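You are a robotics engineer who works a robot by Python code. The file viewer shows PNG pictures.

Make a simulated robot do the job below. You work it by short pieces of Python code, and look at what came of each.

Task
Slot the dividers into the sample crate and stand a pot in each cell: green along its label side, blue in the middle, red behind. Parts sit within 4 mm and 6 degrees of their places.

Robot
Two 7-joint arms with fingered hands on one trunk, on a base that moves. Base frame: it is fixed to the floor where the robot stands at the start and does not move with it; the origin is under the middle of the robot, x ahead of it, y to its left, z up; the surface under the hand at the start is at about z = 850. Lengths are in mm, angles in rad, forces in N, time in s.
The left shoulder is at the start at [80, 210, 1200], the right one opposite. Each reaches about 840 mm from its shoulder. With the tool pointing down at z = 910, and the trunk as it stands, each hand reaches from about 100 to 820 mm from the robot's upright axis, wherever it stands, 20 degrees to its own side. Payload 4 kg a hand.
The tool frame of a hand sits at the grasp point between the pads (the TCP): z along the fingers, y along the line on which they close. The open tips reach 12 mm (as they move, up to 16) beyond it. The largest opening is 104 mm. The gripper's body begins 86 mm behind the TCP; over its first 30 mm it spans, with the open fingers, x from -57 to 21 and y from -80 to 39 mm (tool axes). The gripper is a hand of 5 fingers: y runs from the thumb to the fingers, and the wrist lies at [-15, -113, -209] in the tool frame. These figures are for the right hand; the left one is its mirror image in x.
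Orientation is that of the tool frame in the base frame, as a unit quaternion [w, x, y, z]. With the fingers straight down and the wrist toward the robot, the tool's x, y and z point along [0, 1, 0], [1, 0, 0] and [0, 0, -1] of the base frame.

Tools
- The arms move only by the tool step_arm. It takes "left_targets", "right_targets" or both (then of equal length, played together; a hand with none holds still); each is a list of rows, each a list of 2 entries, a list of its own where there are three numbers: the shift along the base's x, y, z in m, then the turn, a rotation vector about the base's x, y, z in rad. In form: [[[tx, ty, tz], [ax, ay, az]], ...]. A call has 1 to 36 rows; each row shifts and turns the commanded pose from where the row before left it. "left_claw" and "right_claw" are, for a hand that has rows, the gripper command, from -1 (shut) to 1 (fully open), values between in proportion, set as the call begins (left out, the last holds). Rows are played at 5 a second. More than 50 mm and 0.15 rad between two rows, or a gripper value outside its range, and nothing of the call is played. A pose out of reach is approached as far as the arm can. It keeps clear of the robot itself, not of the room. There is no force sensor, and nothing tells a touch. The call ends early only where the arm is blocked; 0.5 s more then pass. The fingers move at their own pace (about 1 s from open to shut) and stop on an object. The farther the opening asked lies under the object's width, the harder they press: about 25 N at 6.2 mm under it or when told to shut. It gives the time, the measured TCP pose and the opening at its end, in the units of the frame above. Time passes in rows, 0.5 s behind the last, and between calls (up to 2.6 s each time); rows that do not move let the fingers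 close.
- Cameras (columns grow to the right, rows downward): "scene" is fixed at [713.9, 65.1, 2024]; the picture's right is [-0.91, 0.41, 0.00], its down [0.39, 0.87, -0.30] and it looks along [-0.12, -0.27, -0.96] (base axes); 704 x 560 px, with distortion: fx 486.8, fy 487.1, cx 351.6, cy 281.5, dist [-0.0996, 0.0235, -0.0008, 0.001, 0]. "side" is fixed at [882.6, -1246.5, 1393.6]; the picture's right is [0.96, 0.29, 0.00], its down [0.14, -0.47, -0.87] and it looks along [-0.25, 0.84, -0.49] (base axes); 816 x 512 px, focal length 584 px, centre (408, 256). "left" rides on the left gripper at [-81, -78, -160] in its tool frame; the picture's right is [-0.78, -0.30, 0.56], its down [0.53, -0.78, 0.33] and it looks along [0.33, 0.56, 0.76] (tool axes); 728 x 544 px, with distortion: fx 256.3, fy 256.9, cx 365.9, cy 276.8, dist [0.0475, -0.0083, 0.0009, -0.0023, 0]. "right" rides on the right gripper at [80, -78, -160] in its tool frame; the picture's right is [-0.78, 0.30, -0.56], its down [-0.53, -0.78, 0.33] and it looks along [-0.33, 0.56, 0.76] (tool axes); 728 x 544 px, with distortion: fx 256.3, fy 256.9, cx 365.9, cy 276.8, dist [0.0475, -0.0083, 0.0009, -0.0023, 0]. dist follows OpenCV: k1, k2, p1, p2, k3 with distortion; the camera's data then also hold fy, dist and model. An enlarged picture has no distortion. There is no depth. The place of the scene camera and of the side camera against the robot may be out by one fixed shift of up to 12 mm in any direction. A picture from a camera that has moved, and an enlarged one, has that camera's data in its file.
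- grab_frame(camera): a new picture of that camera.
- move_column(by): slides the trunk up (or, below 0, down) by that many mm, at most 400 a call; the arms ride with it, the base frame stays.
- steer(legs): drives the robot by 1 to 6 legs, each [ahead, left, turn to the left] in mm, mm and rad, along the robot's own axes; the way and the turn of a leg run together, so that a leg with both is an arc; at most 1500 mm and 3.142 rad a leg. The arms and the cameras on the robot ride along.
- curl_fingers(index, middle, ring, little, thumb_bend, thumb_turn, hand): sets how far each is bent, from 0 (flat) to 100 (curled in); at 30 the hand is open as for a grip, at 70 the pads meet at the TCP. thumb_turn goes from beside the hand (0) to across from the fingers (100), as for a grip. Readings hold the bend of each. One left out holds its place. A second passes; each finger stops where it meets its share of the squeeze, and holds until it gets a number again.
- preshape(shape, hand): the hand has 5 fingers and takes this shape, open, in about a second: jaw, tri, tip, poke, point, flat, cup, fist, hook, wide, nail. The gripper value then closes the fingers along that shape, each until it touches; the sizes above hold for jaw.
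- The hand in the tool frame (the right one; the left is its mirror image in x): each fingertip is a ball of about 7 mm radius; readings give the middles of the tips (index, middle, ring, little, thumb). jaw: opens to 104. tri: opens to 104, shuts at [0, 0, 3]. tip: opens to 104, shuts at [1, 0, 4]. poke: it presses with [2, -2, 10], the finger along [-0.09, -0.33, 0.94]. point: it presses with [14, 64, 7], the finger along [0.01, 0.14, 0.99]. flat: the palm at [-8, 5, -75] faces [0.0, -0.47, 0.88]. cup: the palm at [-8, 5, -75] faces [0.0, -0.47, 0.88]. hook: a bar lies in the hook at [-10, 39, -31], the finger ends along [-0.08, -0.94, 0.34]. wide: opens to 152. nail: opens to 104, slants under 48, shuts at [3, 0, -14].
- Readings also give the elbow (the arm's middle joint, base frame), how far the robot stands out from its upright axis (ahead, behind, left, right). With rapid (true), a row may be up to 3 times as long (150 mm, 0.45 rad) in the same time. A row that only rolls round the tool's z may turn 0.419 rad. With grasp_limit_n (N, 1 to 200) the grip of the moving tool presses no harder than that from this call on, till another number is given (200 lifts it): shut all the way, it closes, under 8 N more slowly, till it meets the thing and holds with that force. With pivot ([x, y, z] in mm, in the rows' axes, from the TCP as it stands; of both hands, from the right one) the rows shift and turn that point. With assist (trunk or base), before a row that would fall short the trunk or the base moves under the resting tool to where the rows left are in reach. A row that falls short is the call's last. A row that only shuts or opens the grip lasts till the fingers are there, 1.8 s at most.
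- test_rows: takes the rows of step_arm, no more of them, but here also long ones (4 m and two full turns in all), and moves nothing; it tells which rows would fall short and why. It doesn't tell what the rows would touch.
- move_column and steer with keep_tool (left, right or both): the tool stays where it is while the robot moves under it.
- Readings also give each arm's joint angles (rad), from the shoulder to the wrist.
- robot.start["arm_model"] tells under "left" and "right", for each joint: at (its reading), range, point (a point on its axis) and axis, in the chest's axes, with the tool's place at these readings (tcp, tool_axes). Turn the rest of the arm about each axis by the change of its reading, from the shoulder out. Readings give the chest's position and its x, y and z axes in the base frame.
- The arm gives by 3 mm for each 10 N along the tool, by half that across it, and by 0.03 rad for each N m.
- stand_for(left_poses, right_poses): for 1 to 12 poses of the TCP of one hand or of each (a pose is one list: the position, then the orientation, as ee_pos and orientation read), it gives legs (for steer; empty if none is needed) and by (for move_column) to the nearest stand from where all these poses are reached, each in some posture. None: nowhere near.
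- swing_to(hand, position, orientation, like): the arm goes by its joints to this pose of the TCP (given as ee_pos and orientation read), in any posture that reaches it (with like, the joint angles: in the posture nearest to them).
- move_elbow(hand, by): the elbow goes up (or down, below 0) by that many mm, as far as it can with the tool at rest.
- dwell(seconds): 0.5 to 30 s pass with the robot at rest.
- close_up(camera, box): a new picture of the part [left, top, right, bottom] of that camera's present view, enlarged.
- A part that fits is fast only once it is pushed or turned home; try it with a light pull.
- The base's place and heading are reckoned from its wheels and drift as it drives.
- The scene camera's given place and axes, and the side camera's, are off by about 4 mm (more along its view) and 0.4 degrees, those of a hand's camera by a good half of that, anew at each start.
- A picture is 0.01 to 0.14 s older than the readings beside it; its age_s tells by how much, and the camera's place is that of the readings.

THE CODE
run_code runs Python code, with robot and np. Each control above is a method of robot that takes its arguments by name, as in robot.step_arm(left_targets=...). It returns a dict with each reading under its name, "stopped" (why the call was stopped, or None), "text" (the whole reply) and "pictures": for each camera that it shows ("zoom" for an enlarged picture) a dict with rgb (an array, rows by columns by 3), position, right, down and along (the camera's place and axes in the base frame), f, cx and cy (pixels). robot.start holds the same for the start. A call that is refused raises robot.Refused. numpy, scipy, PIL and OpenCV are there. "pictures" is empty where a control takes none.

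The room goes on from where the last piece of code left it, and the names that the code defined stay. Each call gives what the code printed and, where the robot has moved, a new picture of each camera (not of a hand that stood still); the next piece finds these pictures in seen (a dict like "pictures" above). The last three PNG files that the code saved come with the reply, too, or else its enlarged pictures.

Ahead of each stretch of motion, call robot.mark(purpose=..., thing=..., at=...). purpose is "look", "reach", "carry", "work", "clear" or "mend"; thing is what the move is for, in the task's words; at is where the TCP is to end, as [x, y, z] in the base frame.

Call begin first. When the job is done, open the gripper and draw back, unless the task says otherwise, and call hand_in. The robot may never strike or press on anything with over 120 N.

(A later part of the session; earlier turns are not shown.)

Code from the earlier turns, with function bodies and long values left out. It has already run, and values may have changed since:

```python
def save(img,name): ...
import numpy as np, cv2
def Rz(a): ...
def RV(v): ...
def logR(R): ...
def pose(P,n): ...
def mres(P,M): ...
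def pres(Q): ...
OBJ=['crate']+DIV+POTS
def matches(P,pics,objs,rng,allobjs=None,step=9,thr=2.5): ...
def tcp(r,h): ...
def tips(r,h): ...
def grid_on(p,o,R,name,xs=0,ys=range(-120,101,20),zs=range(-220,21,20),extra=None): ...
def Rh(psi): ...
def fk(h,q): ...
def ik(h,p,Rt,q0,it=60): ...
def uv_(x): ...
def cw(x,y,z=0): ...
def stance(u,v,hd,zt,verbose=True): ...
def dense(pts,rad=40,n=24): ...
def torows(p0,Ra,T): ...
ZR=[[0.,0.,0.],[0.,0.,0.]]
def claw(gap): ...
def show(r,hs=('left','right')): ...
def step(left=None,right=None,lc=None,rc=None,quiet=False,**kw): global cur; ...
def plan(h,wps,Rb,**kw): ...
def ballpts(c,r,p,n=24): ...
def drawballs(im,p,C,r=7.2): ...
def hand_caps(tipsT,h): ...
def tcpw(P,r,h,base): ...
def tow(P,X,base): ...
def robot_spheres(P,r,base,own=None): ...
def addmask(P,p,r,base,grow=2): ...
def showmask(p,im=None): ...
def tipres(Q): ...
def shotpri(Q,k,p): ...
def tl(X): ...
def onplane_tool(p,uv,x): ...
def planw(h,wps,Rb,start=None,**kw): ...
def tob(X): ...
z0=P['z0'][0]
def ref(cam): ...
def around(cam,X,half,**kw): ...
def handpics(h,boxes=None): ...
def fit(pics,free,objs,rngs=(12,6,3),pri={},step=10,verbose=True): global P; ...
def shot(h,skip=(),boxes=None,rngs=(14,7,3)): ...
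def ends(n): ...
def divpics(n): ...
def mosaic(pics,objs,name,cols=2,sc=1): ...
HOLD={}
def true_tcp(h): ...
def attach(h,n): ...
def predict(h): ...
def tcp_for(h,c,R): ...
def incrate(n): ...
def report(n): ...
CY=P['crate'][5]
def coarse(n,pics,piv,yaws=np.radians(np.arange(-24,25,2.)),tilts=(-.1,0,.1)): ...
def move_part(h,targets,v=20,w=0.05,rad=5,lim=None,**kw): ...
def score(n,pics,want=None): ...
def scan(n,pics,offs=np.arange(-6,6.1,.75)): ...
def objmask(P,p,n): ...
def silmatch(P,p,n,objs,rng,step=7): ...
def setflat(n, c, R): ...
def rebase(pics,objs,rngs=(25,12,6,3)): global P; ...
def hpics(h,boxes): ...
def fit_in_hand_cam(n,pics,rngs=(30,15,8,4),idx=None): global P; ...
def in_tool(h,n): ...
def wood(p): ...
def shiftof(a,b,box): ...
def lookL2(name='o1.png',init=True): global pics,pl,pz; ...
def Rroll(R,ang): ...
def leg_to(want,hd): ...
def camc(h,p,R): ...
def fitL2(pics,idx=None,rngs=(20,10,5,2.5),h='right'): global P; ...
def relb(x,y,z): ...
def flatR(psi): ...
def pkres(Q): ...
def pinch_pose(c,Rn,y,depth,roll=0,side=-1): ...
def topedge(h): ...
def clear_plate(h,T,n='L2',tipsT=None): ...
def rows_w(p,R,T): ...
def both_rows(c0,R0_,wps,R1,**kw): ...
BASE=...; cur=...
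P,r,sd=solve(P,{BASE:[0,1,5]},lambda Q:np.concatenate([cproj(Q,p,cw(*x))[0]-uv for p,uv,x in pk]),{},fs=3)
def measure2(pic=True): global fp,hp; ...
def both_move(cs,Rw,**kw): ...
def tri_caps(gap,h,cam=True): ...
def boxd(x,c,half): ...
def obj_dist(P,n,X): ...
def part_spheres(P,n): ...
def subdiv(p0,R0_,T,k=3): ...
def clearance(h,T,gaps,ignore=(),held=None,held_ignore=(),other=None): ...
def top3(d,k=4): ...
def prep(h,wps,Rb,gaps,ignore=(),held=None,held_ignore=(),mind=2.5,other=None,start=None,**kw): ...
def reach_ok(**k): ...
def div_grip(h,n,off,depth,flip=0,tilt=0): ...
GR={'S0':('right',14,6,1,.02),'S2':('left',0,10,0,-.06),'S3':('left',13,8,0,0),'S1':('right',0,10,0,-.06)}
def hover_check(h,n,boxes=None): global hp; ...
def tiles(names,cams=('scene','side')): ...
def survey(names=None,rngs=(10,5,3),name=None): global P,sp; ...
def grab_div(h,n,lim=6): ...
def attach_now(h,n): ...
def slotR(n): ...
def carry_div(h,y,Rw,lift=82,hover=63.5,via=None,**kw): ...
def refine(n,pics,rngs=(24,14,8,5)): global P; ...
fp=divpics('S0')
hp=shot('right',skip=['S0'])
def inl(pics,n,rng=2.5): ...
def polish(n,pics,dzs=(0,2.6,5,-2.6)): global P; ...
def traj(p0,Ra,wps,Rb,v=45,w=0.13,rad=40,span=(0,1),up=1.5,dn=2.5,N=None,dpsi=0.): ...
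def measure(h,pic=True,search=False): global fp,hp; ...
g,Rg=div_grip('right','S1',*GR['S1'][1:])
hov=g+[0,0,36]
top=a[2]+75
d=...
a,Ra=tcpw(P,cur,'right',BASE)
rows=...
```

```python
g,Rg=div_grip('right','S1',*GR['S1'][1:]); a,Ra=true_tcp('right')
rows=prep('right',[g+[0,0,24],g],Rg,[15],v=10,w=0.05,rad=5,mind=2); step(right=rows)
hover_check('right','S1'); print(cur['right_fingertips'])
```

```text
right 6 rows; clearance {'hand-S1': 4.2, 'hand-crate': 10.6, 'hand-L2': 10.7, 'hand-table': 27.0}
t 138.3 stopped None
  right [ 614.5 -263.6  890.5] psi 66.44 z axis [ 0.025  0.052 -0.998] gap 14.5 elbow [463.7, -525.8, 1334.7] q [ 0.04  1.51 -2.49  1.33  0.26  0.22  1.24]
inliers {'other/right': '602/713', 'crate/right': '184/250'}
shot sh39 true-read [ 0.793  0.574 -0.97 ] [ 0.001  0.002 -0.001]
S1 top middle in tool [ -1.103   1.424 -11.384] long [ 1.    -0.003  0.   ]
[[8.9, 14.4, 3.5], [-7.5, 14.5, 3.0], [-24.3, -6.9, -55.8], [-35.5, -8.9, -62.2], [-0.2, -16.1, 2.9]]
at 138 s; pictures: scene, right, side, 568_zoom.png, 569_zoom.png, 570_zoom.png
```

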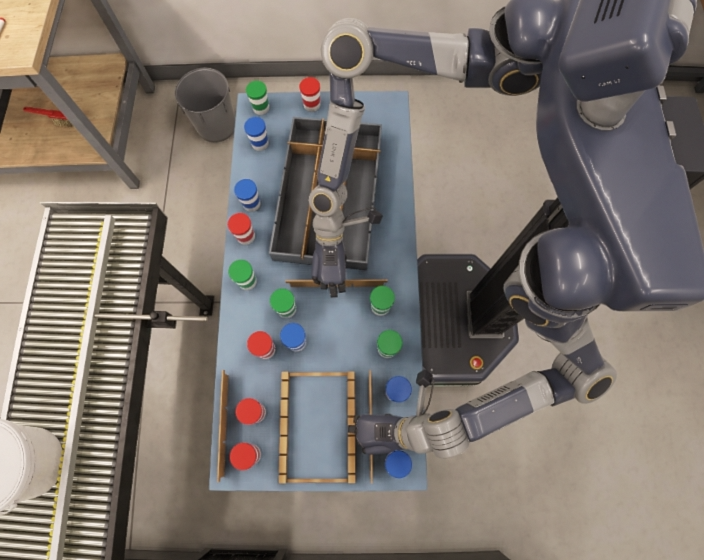

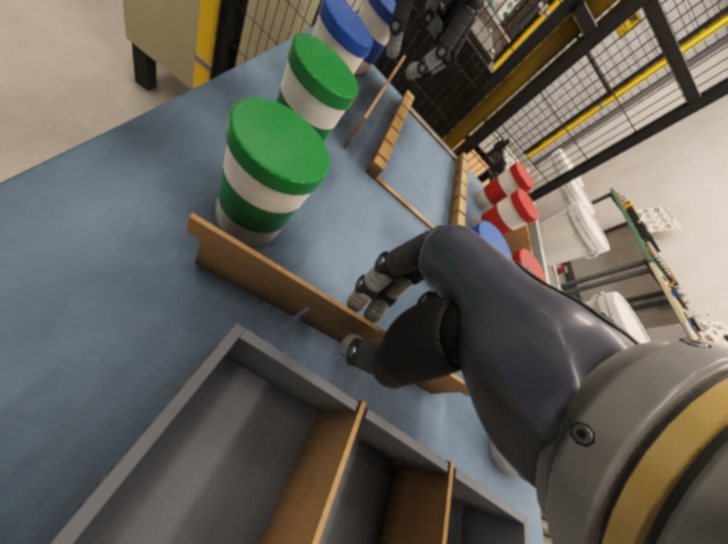

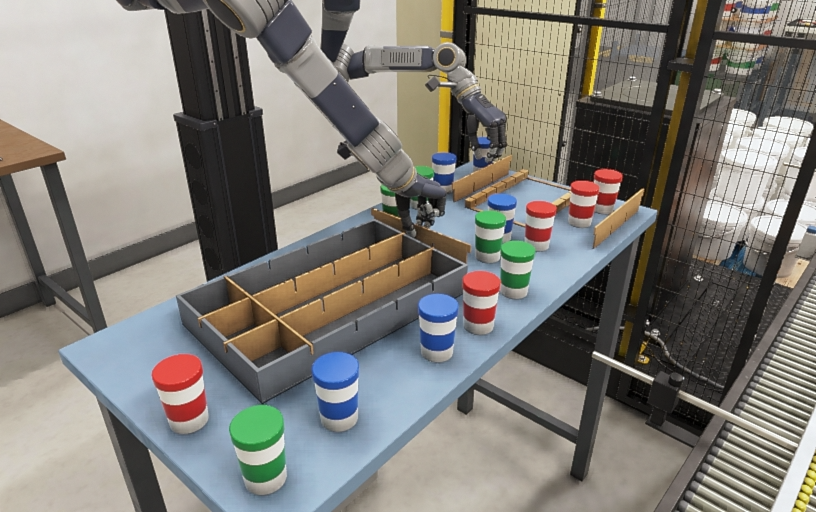

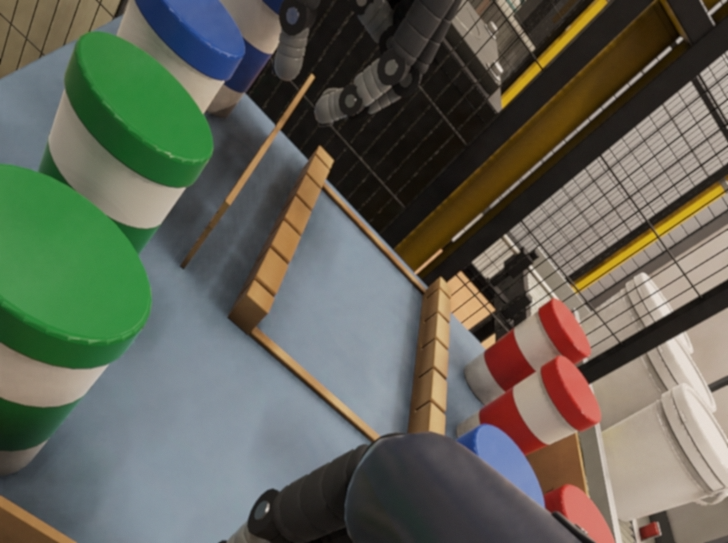

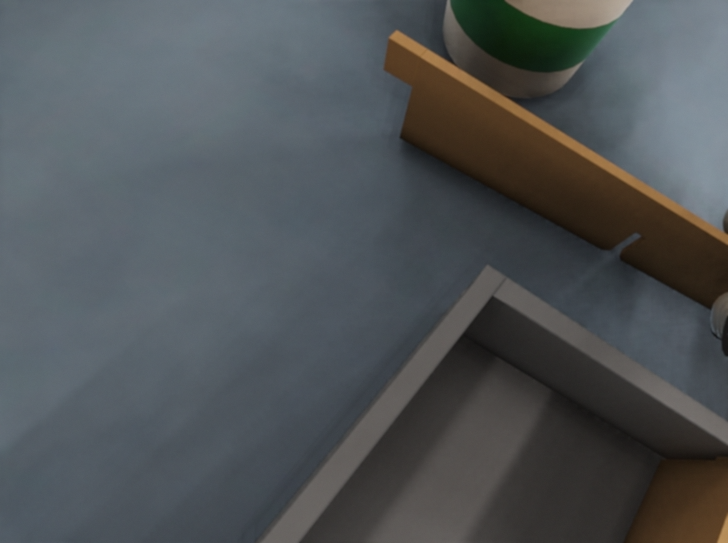

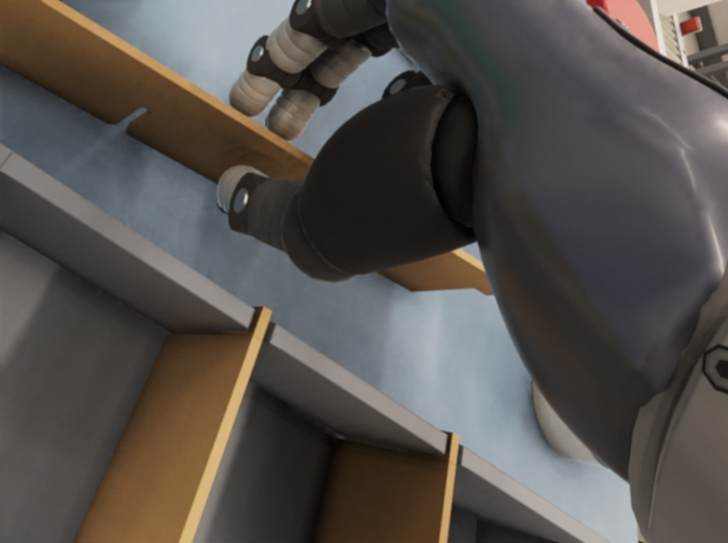

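```python
grab_div('right','S1',lim=6.5)
mosaic([fp[2],fp[3],hp[0],hp[2]],['S1','crate'],'o1.png',sc=.6)
```

```text
t 139.6 stopped None
  right [ 614.7 -263.7  890.4] psi 66.44 z axis [ 0.025  0.052 -0.998] gap 0.0 elbow [463.4, -527.0, 1333.4] q [ 0.04  1.51 -2.5   1.33  0.26  0.22  1.24]
inliers {'other/right': '466/555', 'crate/right': '193/252'}
shot sh40 true-read [ 0.746  0.581 -0.895] [ 0.001  0.002 -0.001]
inliers {'S1/right': '217/233', 'S1/scene': '193/193', 'S1/side': '225/226'}
polish [0.89, 0.61, 0.46, 0.51]
direct 0.89 refined 0.89
S1 in crate: centre [-50.94  250.484   0.469] | bottom corners [ 64.283 266.048   0.742] [-166.162  234.92     0.195] | ear tips under [ 67.895 267.266  34.155] [-170.124  235.116   33.591] | up [-0.005  0.021  1.   ]
in hand [-1.357 -0.654 37.497] top [ -1.194   3.264 -11.76 ] up [ 0.003  0.079 -0.997]
yaw in hand 1.3 tips [[9.2, 7.4, 4.1], [-7.8, 6.8, 4.6], [0.2, -7.0, 3.1]]
at 140 s; pictures: scene, right, side, o1.png
```

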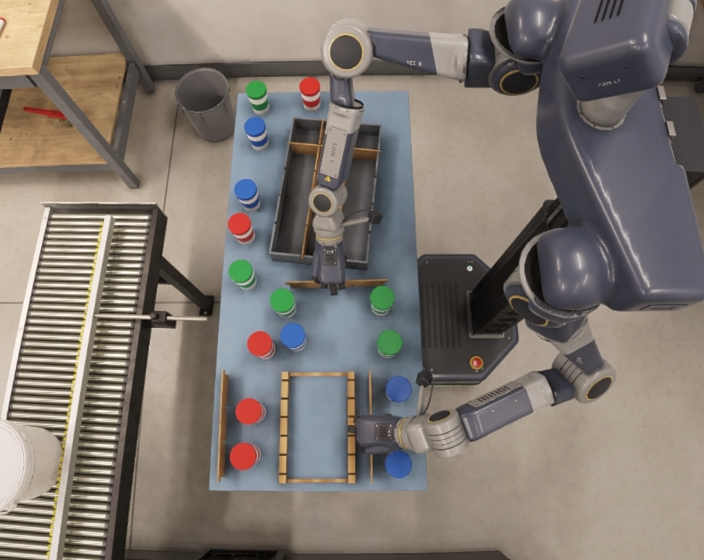

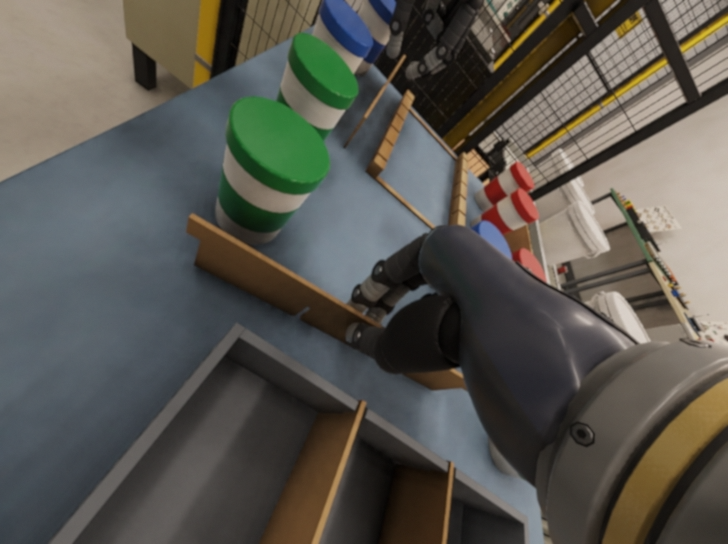

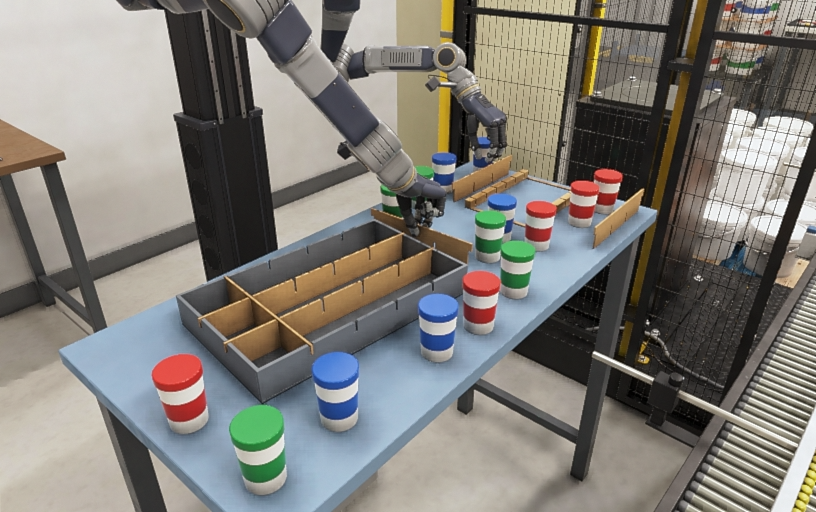

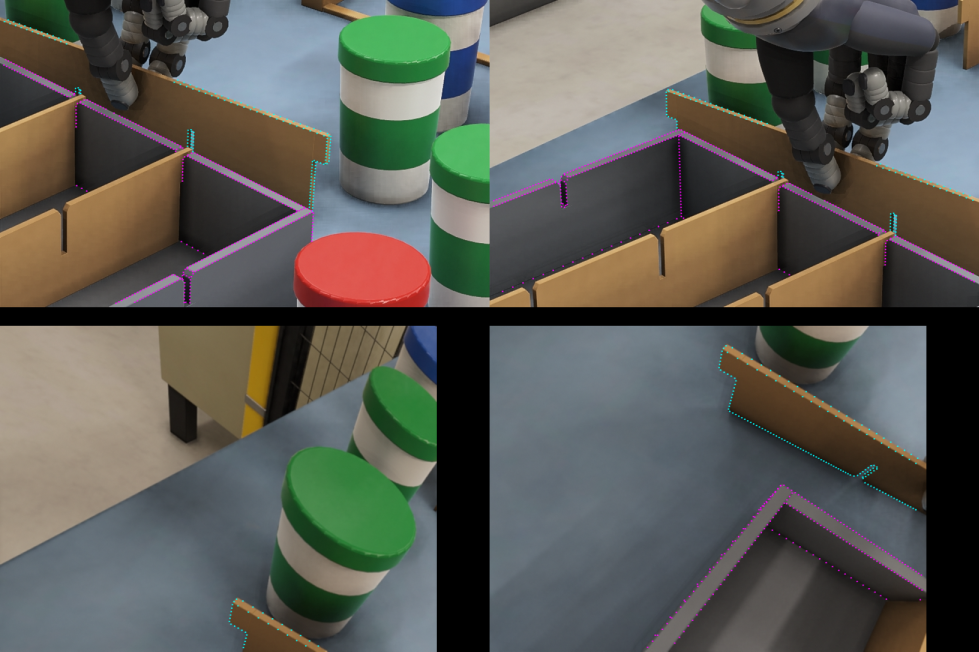

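```python
RW=slotR('S1'); print(np.degrees(np.arctan2(RW[1,0],RW[0,0])))
carry_div('right',-39.04,RW,lift=82,hover=62)
```

```text
59.579193053111
right 14 rows; clearance {'part-L1': 7.5, 'part-L2': 7.6, 'part-crate': 8.0, 'hand-crate': 12.7}
t 143.4 stopped None
  right [ 512.6 -538.5  954.1] psi 58.91 z axis [ 0.048  0.069 -0.996] gap 0.0 elbow [245.2, -680.2, 1366.3] q [ 0.96  1.61 -2.36  1.46 -0.3   0.68  1.26]
inliers {'crate/right': '321/400', 'other/right': '1053/1189'}
shot sh41 true-read [ 1.619 -0.63  -0.356] [ 0.001  0.002 -0.   ]
coarse 0.12
inliers {'S1/right': '228/233', 'S1/scene': '277/298', 'S1/side': '356/383'}
polish [0.8, 0.64, 0.29, 0.72]
direct 0.80 refined 0.80
S1 in crate: centre [ -0.105 -40.115  62.1  ] | bottom corners [116.152 -38.595  62.817] [-116.362  -41.635   61.382] | ear tips under [119.772 -38.901  96.25 ] [-120.384  -42.041   94.768] | up [-0.006 -0.011  1.   ]
in hand [-1.184 -2.724 39.997] top [-1.078  0.917 -9.28 ] up [ 0.002  0.074 -0.997]
yaw in hand 1.8 tips [[9.2, 7.4, 4.1], [-7.8, 6.8, 4.6], [0.2, -7.0, 3.1]]
at 143 s; pictures: scene, right, side, o1.png
```

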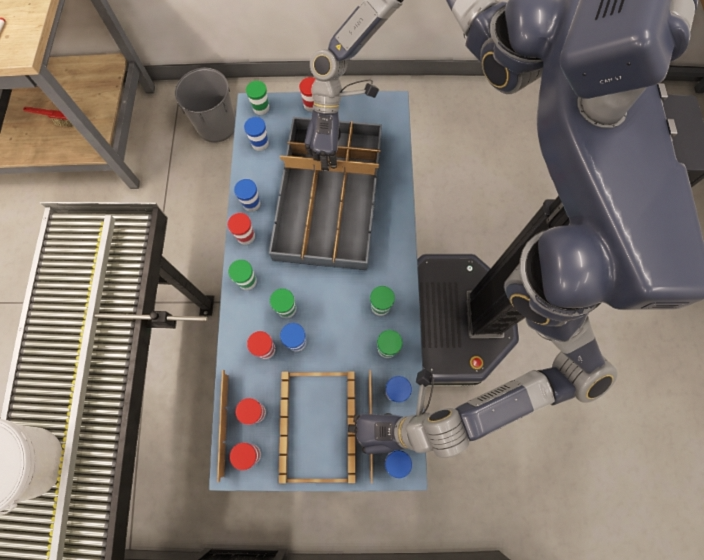

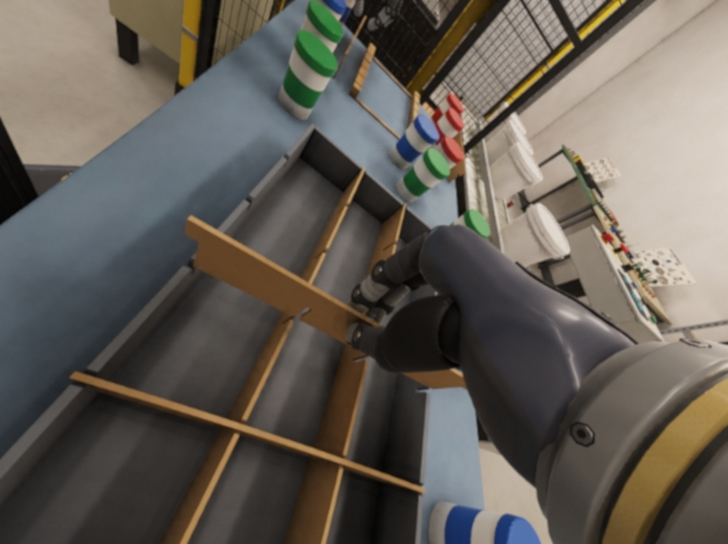

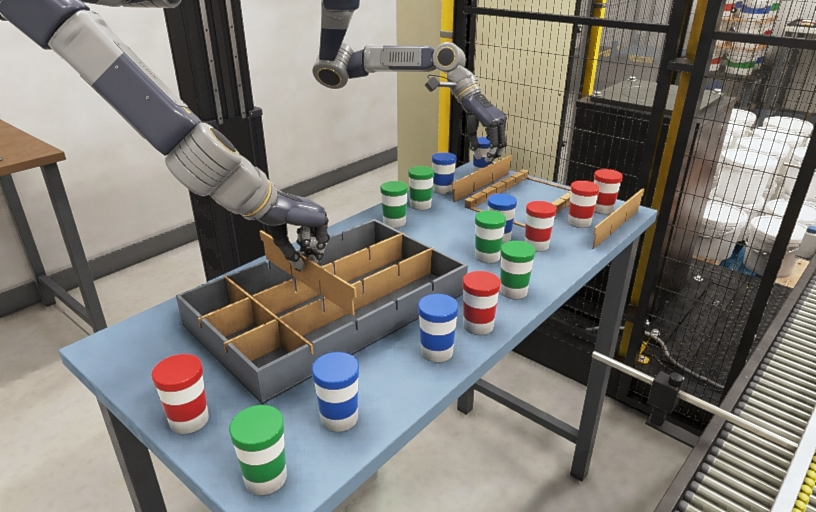

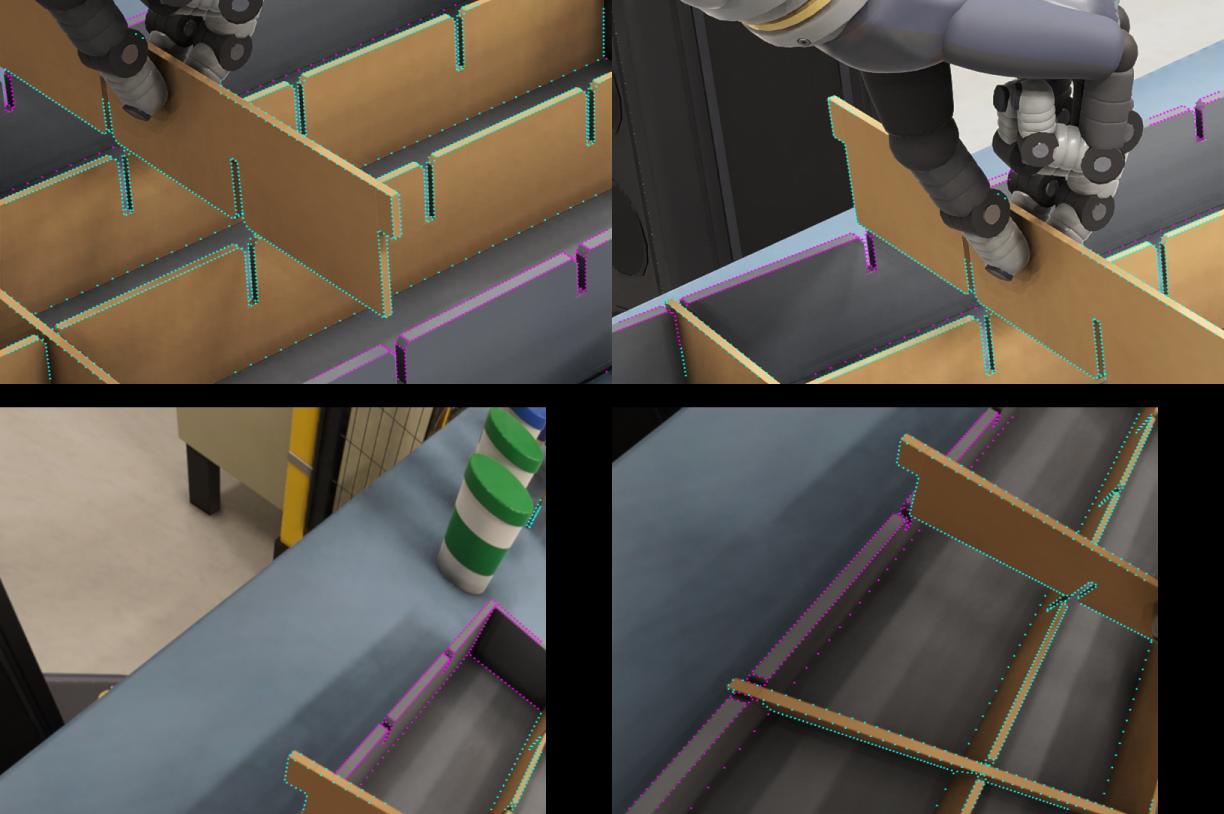

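```python
move_part('right',[(0,-39.05,58.5),(0,-39.05,36),RW],v=6,w=0.015,rad=1.5,span=(0,.2))
measure('right')
```

```text
t 145.0 stopped None
  right [ 513.8 -536.9  927.3] psi 58.42 z axis [ 0.038  0.062 -0.997] gap 0.0 elbow [253.0, -675.2, 1345.6] q [ 0.93  1.54 -2.38  1.41 -0.32  0.66  1.25]
inliers {'crate/right': '337/412', 'other/right': '973/1091'}
shot sh42 true-read [ 0.97  -0.356 -0.173] [-0.     0.001 -0.001]
inliers {'S1/right': '214/222', 'S1/scene': '275/289', 'S1/side': '218/288'}
polish [0.82, 0.82, 0.28, 0.82]
direct 0.82 refined 0.82
S1 in crate: centre [ -0.072 -38.34   35.722] | bottom corners [116.196 -37.833  35.426] [-116.34   -38.848   36.018] | ear tips under [120.102 -37.927  68.829] [-120.076  -38.975   69.44 ] | up [ 0.003 -0.003  1.   ]
in hand [-1.838 -2.309 39.777] top [-1.951  1.098 -9.517] up [-0.002  0.069 -0.998]
yaw in hand 1.8 tips [[9.2, 7.4, 4.1], [-7.8, 6.8, 4.6], [0.2, -7.0, 3.1]]
at 145 s; pictures: scene, right, side, o1.png
```

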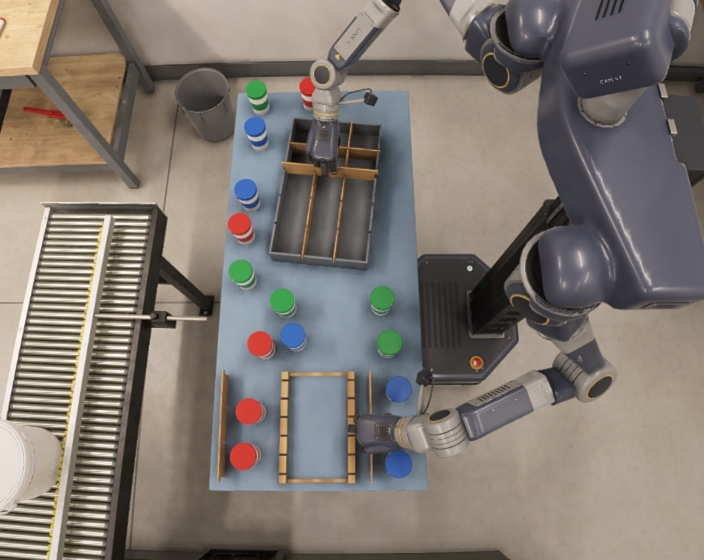

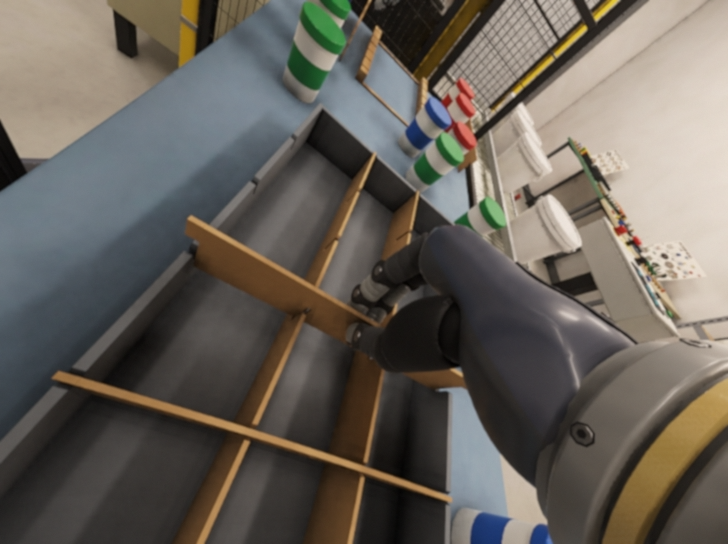

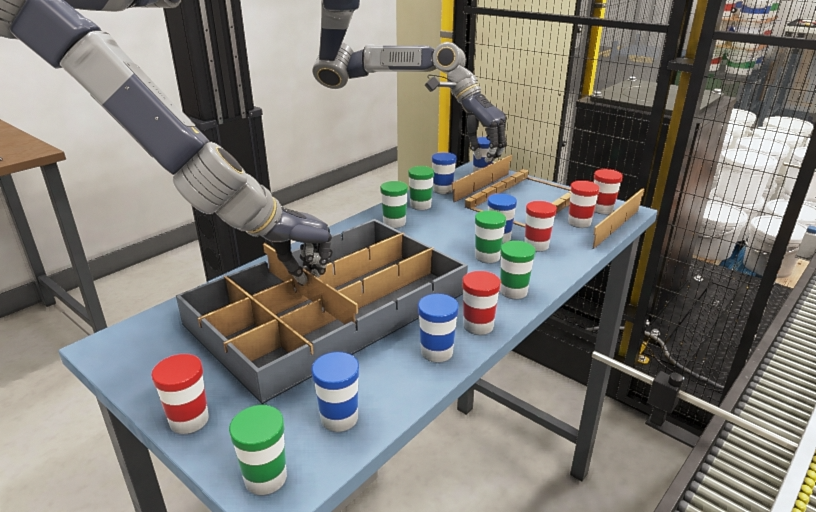

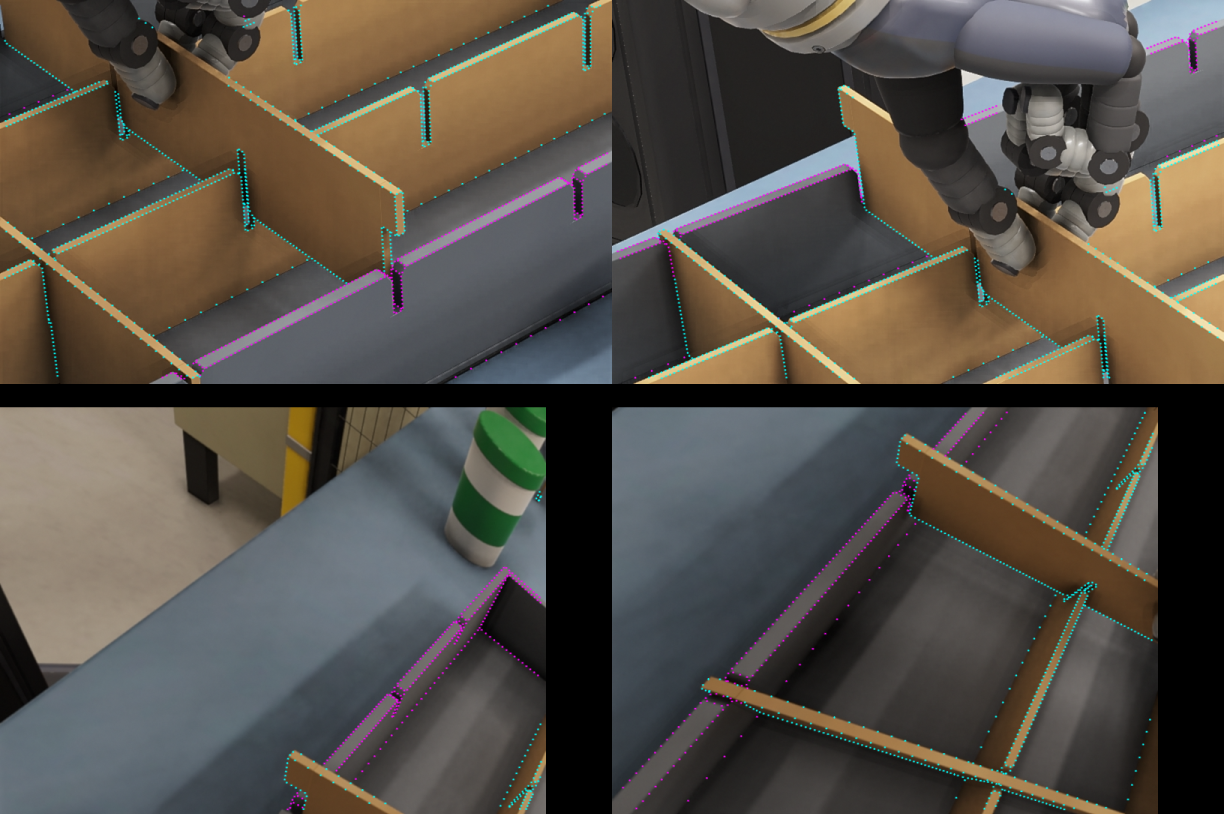

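```python
robot.mark(purpose='work',thing='short divider',at=tob(tcp_for('right',cw(0,-39.05,4.6),RW)[0]))
move_part('right',[(0,-39.05,31),(0,-39.05,4.6),RW],v=7,w=0.02,rad=1.5,span=(0,.2))
measure('right')
```

```text
t 146.7 stopped None
  right [ 512.5 -538.1  895.6] psi 57.80 z axis [ 0.037  0.064 -0.997] gap 0.0 elbow [248.1, -677.6, 1312.6] q [ 0.94  1.43 -2.36  1.34 -0.41  0.66  1.26]
inliers {'crate/right': '349/439', 'other/right': '886/1003'}
shot sh43 true-read [ 1.193 -0.944 -0.726] [ 0.     0.001 -0.002]
inliers {'S1/right': '107/190', 'S1/scene': '187/213', 'S1/side': '55/167'}
polish [0.56, 0.86, 0.27, 0.54]
direct 0.62 refined 0.86
S1 in crate: centre [ -0.465 -38.75    5.104] | bottom corners [115.804 -38.95    4.911] [-116.734  -38.55     5.297] | ear tips under [119.68  -39.227  38.316] [-120.5    -38.814   38.715] | up [ 0.002 -0.008  1.   ]
in hand [-1.53  -0.571 38.263] top [ -1.45    2.671 -11.043] up [ 0.002  0.066 -0.998]
yaw in hand 2.1 tips [[9.2, 7.4, 4.1], [-7.8, 6.8, 4.6], [0.2, -7.0, 3.1]]
at 147 s; pictures: scene, right, side, o1.png
```

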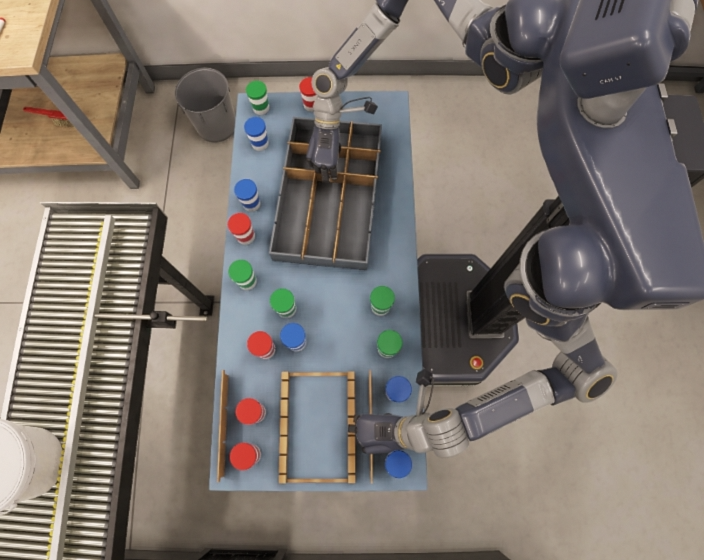

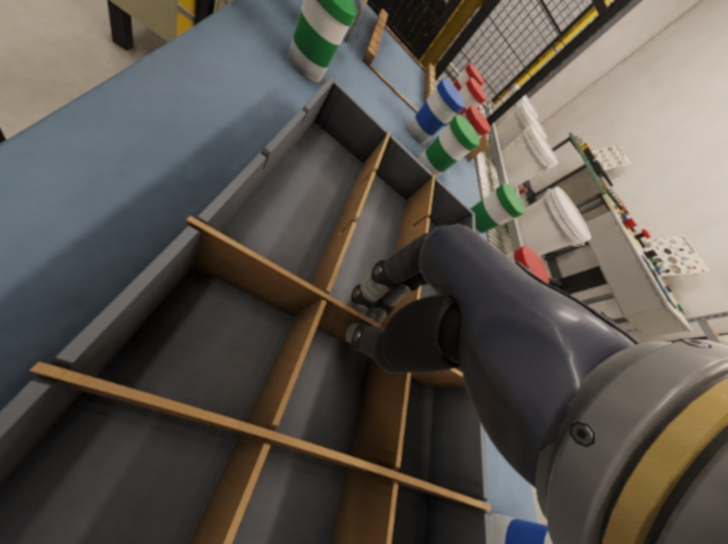

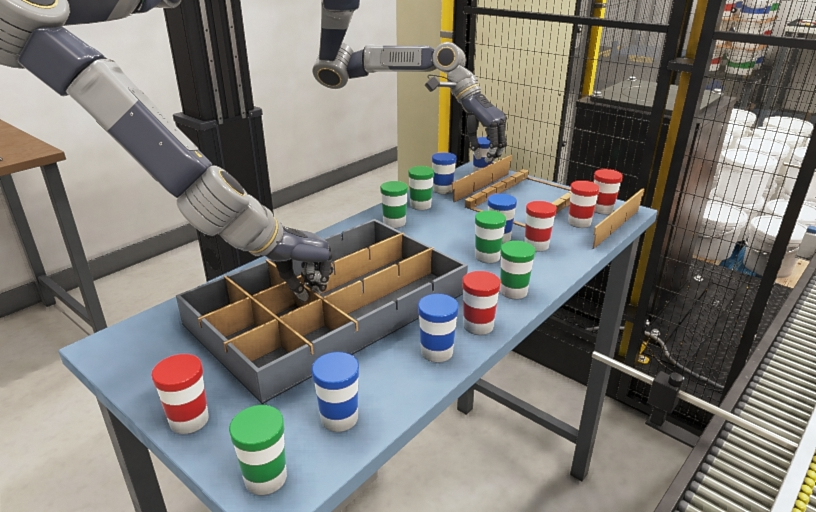

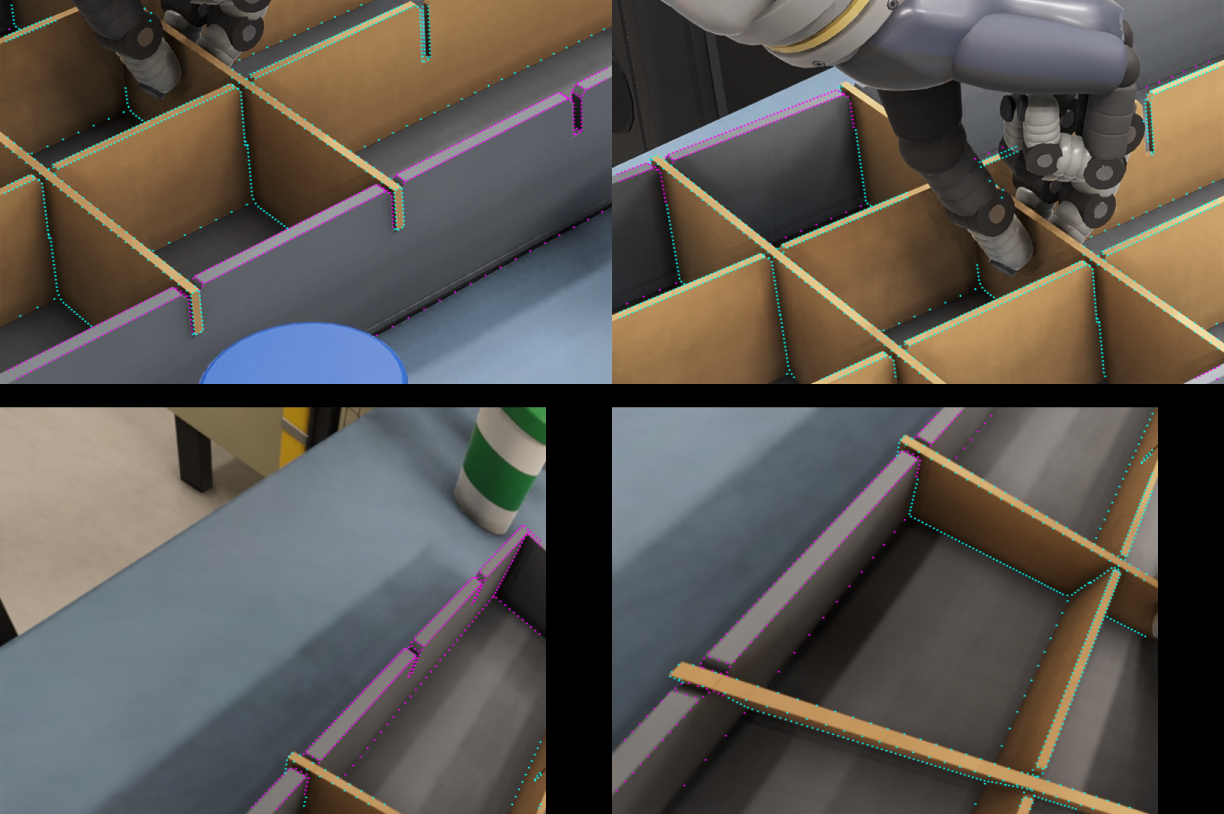

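```python
PH=P['pd'][4]; FL=P['cd'][8]; PIT=P['cd'][4]; print(P['pd'])
PSI={'right':CY+np.pi/4,'left':CY-np.pi/4}
def pot_grip(n,psi,depth=7):
    Rg=Rh(psi); return pose(P,n)[0]+[0,0,PH-depth]-Rg@[0,0.5,3.3],Rg
def ikw(h,p,R):
    Rb_=RV(P[BASE][3:]); ch=np.array(cur['chest position']); A=np.array(cur['chest axes'])
    pb=np.array(tob(p)); q,e,pts=ik(h,A@(pb-ch),A@Rb_.T@R,[0,1.0,0,1.5,0,-1.2,0])
    return e,np.linalg.norm(pts[5]-pts[1]),q
for h,ns in(('right',['G0','B0','R0','G1','B1','R1']),('left',['G2','G3','G4','B2','B3','B4','R2','R3','R4'])):
    for n in ns:
        out=[]
        for d in(0,20,40,60):
            psi=PSI[h]+np.radians(d)*(-1 if h=='right' else 1); g,Rg=pot_grip(n,psi); e,wd,q=ikw(h,g,Rg)
            cl=clearance(h,[(g+[0,0,z],Rg) for z in(0,10,25)],[76],ignore=[n]); cl.pop('hand-otherarm',0)
            out.append('%d: e%.0f w%.0f %s'%(d,e,wd,list(cl.items())[0]))
        print(h,n,' | '.join(out))
for h,cols in(('right',(-2,-1)),('left',(0,1,2))):
    for j in cols:
        print(h,j,[ '%.0f/%.0f'%ikw(h,cw(i*PIT,j*PIT,FL+PH-4),Rh(PSI[h]))[:2] for i in(-1,0,1)])
```

```text
[28.21  11.398 23.105 26.5   84.883]
right G0 0: e40 w599 ('hand-B0', 54.2) | 20: e0 w587 ('hand-R0', 63.6) | 40: e0 w558 ('hand-R0', 61.4) | 60: e0 w542 ('hand-R0', 67.6)
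right B0 0: e0 w561 ('hand-crate', 53.4) | 20: e0 w529 ('hand-crate', 45.0) | 40: e0 w507 ('hand-crate', 41.3) | 60: e0 w498 ('hand-S0', 42.2)
right R0 0: e0 w523 ('hand-crate', 43.1) | 20: e0 w487 ('hand-crate', 53.1) | 40: e0 w455 ('hand-G0', 58.8) | 60: e0 w434 ('hand-L1', 64.2)
right G1 0: e0 w552 ('hand-crate', 34.0) | 20: e0 w543 ('hand-crate', 40.6) | 40: e0 w550 ('hand-G2', 52.2) | 60: e0 w572 ('hand-G2', 42.5)
right B1 0: e0 w526 ('hand-R1', 26.3) | 20: e0 w503 ('hand-crate', 36.8) | 40: e0 w494 ('hand-crate', 33.3) | 60: e0 w501 ('hand-crate', 34.5)
right R1 0: e0 w536 ('hand-B1', 33.5) | 20: e0 w519 ('hand-crate', 35.5) | 40: e0 w517 ('hand-crate', 32.0) | 60: e0 w530 ('hand-B1', 32.6)
left G2 0: e0 w447 ('hand-B2', 8.4) | 20: e0 w420 ('hand-B2', 22.1) | 40: e0 w406 ('hand-B2', 33.4) | 60: e0 w407 ('hand-B2', 31.2)
left G3 0: e0 w259 ('hand-G4', 32.5) | 20: e0 w241 ('hand-G4', 47.2) | 40: e0 w236 ('hand-G4', 43.7) | 60: e0 w246 ('hand-G4', 41.1)
left G4 0: e0 w273 ('hand-G3', 28.4) | 20: e0 w247 ('hand-G3', 39.7) | 40: e0 w228 ('hand-B3', 43.9) | 60: e0 w220 ('hand-B3', 41.5)
left B2 0: e0 w433 ('hand-G2', 6.2) | 20: e0 w402 ('hand-R2', 9.4) | 40: e0 w381 ('hand-R2', -4.5) | 60: e0 w374 ('hand-R2', -6.8)
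left B3 0: e0 w322 ('hand-G4', 27.9) | 20: e0 w293 ('hand-S2', 24.6) | 40: e0 w265 ('hand-S2', 23.3) | 60: e0 w242 ('hand-S2', 23.3)
left B4 0: e0 w446 ('hand-S2', 26.5) | 20: e0 w416 ('hand-S2', 22.6) | 40: e0 w382 ('hand-S2', 21.6) | 60: e0 w349 ('hand-S2', 21.6)
left R2 0: e0 w503 ('hand-B2', 35.1) | 20: e0 w471 ('hand-B2', 18.7) | 40: e0 w448 ('hand-B2', 3.4) | 60: e0 w440 ('hand-B2', -6.2)
left R3 0: e0 w570 ('hand-R4', 32.4) | 20: e0 w534 ('hand-S3', 30.8) | 40: e0 w503 ('hand-S3', 28.8) | 60: e0 w484 ('hand-S3', 28.9)
left R4 0: e147 w599 ('hand-R3', 25.6) | 20: e0 w589 ('hand-S3', 25.1) | 40: e0 w555 ('hand-S3', 23.6) | 60: e0 w530 ('hand-S3', 23.7)
right -2 ['0/339', '0/391', '0/451']
right -1 ['0/303', '0/361', '0/425']
left 0 ['0/414', '0/466', '0/524']
left 1 ['0/369', '0/427', '0/490']
left 2 ['0/337', '0/398', '0/465']
at 147 s; pictures: none, as the robot has not moved
```

```python
DP={'G0':35,'B0':15,'R0':0,'G1':10,'B1':10,'R1':0,'G2':15,'G3':0,'G4':0,'B2':0,'B3':0,'B4':0,'R2':0,'R3':25,'R4':40}
def gpsi(h,n): return PSI[h]+np.radians(DP[n])*(-1 if h=='right' else 1)
a,Ra=true_tcp('right'); g,Rg=pot_grip('G0',gpsi('right','G0'))
robot.mark(purpose='clear',thing='short divider',at=tob(a+[0,0,45]))
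rows=prep('right',[a+[0,0,36]],Ra,[16],ignore=['S1'],v=16,dn=1.5)
top=z0+135; hov=g+[0,0,36]; b=a+[0,0,36]
rows2=prep('right',[np.r_[a[:2],top],np.r_[hov[:2],top],hov],Rg,[16,76],ignore=['S1'],start=(b,Ra),v=38,w=0.13,rad=[(30,40),(40,15)],span=(.1,.9))
reach_ok(right=rows+rows2)
step(right=[ZR]+rows,rc=claw(16)); HOLD.pop('right')
robot.mark(purpose='reach',thing='green pot',at=tob(g))
a,Ra=tcpw(P,cur,'right',BASE)
rows2=prep('right',[np.r_[a[:2],top],np.r_[hov[:2],top],hov],Rg,[16,76],v=38,w=0.13,rad=[(30,40),(40,15)],span=(.1,.9))
step(right=rows2,rc=claw(76))
survey(['S0','S1','crate','S2','S3','G0'])
hover_check('left','S2'); print(cur['left_fingertips'])
```

```text
right 4 rows; clearance {'hand-L1': 17.0, 'hand-L2': 17.3, 'hand-crate': 27.9, 'hand-table': 32.3}
right 15 rows; clearance {'hand-G0': 20.6, 'hand-S0': 28.4, 'hand-L2': 30.3, 'hand-L1': 31.6}
t 148.9 stopped None
  right [ 513.7 -537.9  930.9] psi 58.06 z axis [ 0.037  0.064 -0.997] gap 14.8 elbow [241.5, -680.1, 1344.7] q [ 0.96  1.53 -2.34  1.43 -0.39  0.67  1.31]
right 15 rows; clearance {'hand-S1': 20.4, 'hand-G0': 20.6, 'hand-S0': 29.1, 'hand-L2': 29.8}
t 152.4 stopped None
  right [ 603.8 -844.9  968.3] psi -19.95 z axis [-0.006  0.001 -1.   ] gap 78.5 elbow [284.5, -670.8, 1341.0] q [ 0.82  1.53 -2.37  0.71 -0.48  0.48  2.46]
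S0:0.1mm q1.00/211; S1:0.4mm q0.97/199; crate:0.0mm q0.93/696; S2:0.0mm q0.96/163; S3:0.0mm q0.99/224; G0:0.0mm q0.96/135
inliers {'other/left': '624/706'}
shot sh44 true-read [0.722 0.905 0.077] [-0.    -0.002 -0.001]
S2 top middle in tool [ 0.414 -4.03  30.604] long [ 1.    -0.002 -0.007]
[[-9.6, 15.3, 5.0], [7.6, 16.1, 4.4], [26.2, -6.3, -55.9], [36.4, -8.7, -61.7], [-0.1, -16.5, 2.5]]
at 152 s; pictures: scene, right, side, 624_zoom.png, 625_zoom.png, 626_zoom.png
```

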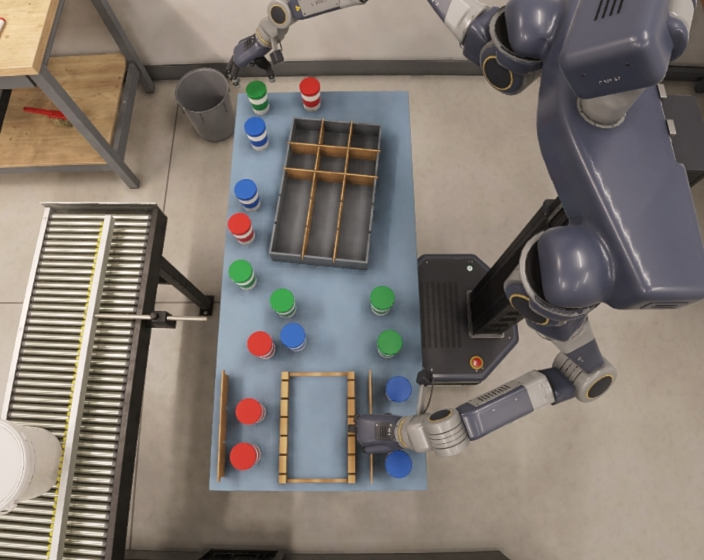

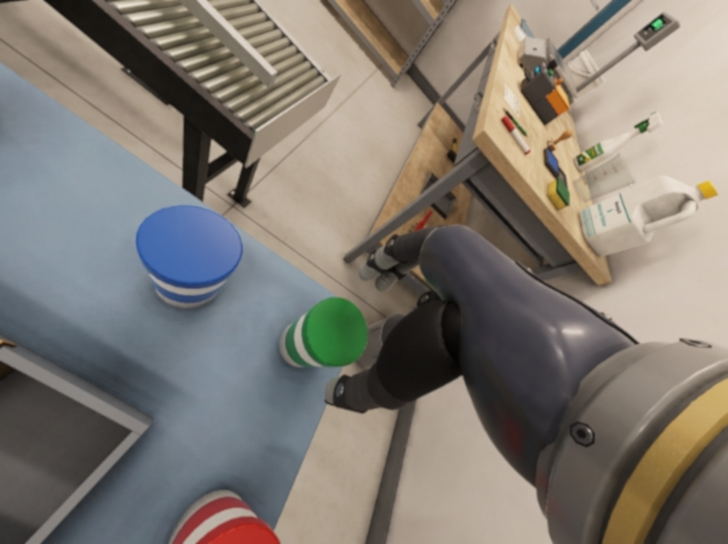

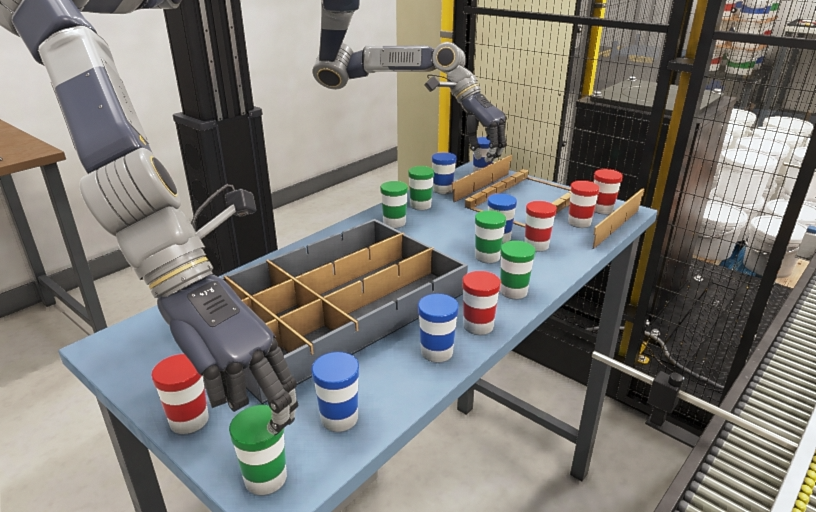

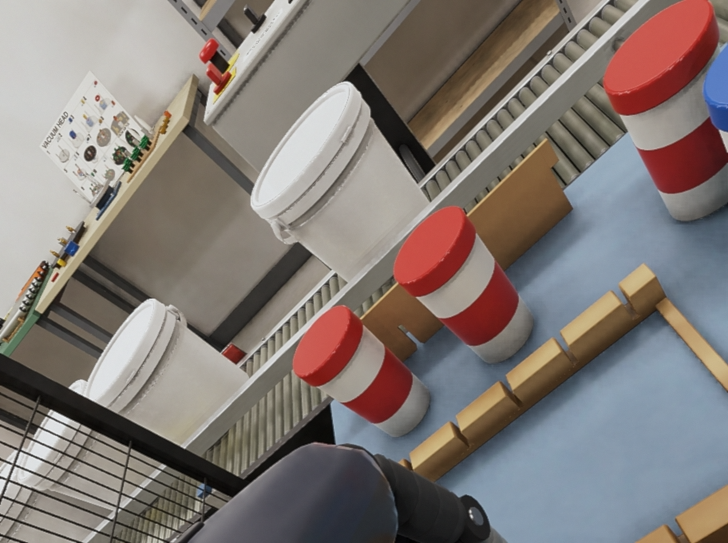

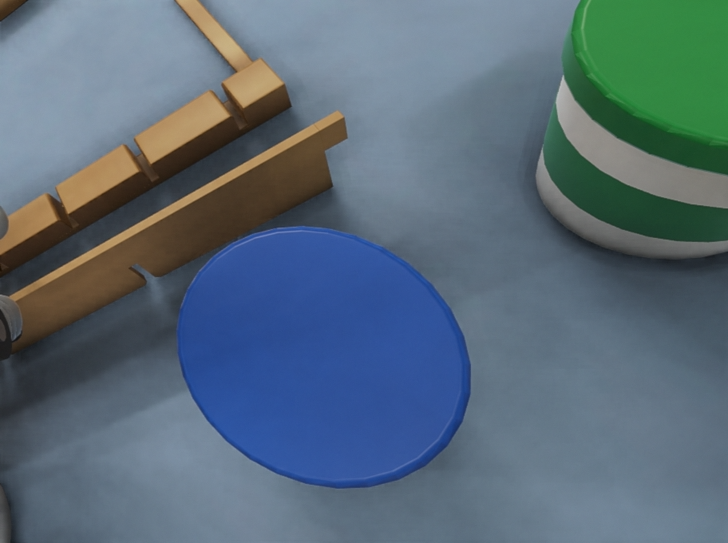

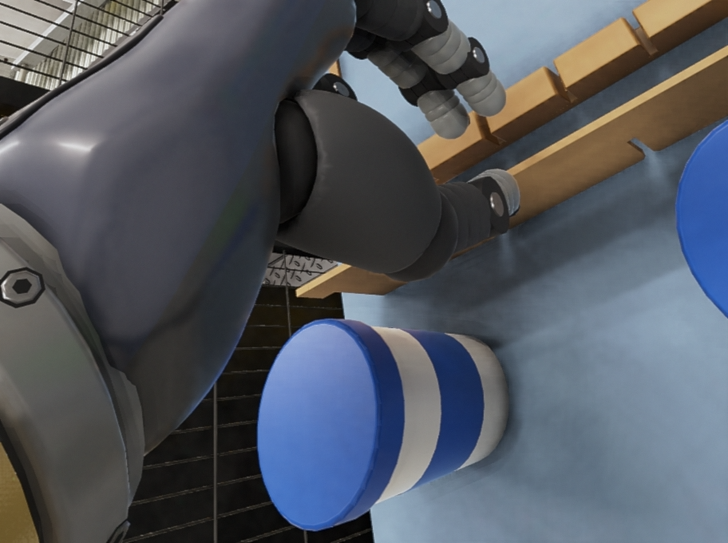

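```python
g,Rg=div_grip('left','S2',*GR['S2'][1:])
robot.mark(purpose='reach',thing='short divider',at=tob(g))
rows=prep('left',[g+[0,0,26],g],Rg,[16],v=11,w=0.05,rad=5,mind=2); step(left=rows)
hover_check('left','S2'); save(hp[2]['rgb'][::2,::2],'o1.png')
```

```text
left 6 rows; clearance {'hand-S2': 4.7, 'hand-rack': 9.7, 'hand-table': 27.0, 'hand-B4': 28.2}
t 153.8 stopped None
  left [678.5  78.2 889.3] psi -23.41 z axis [ 0.05  -0.025 -0.998] gap 16.4 elbow [265.0, 149.7, 1094.9] q [-0.66 -0.6   1.13  1.78  0.9  -0.88 -0.56]
inliers {'other/left': '468/589'}
shot sh45 true-read [ 0.353  1.014 -0.052] [-0.001  0.     0.001]
S2 top middle in tool [  1.316   1.214 -11.683] long [ 1.     0.004 -0.003]
at 154 s; pictures: scene, left, side, o1.png
```

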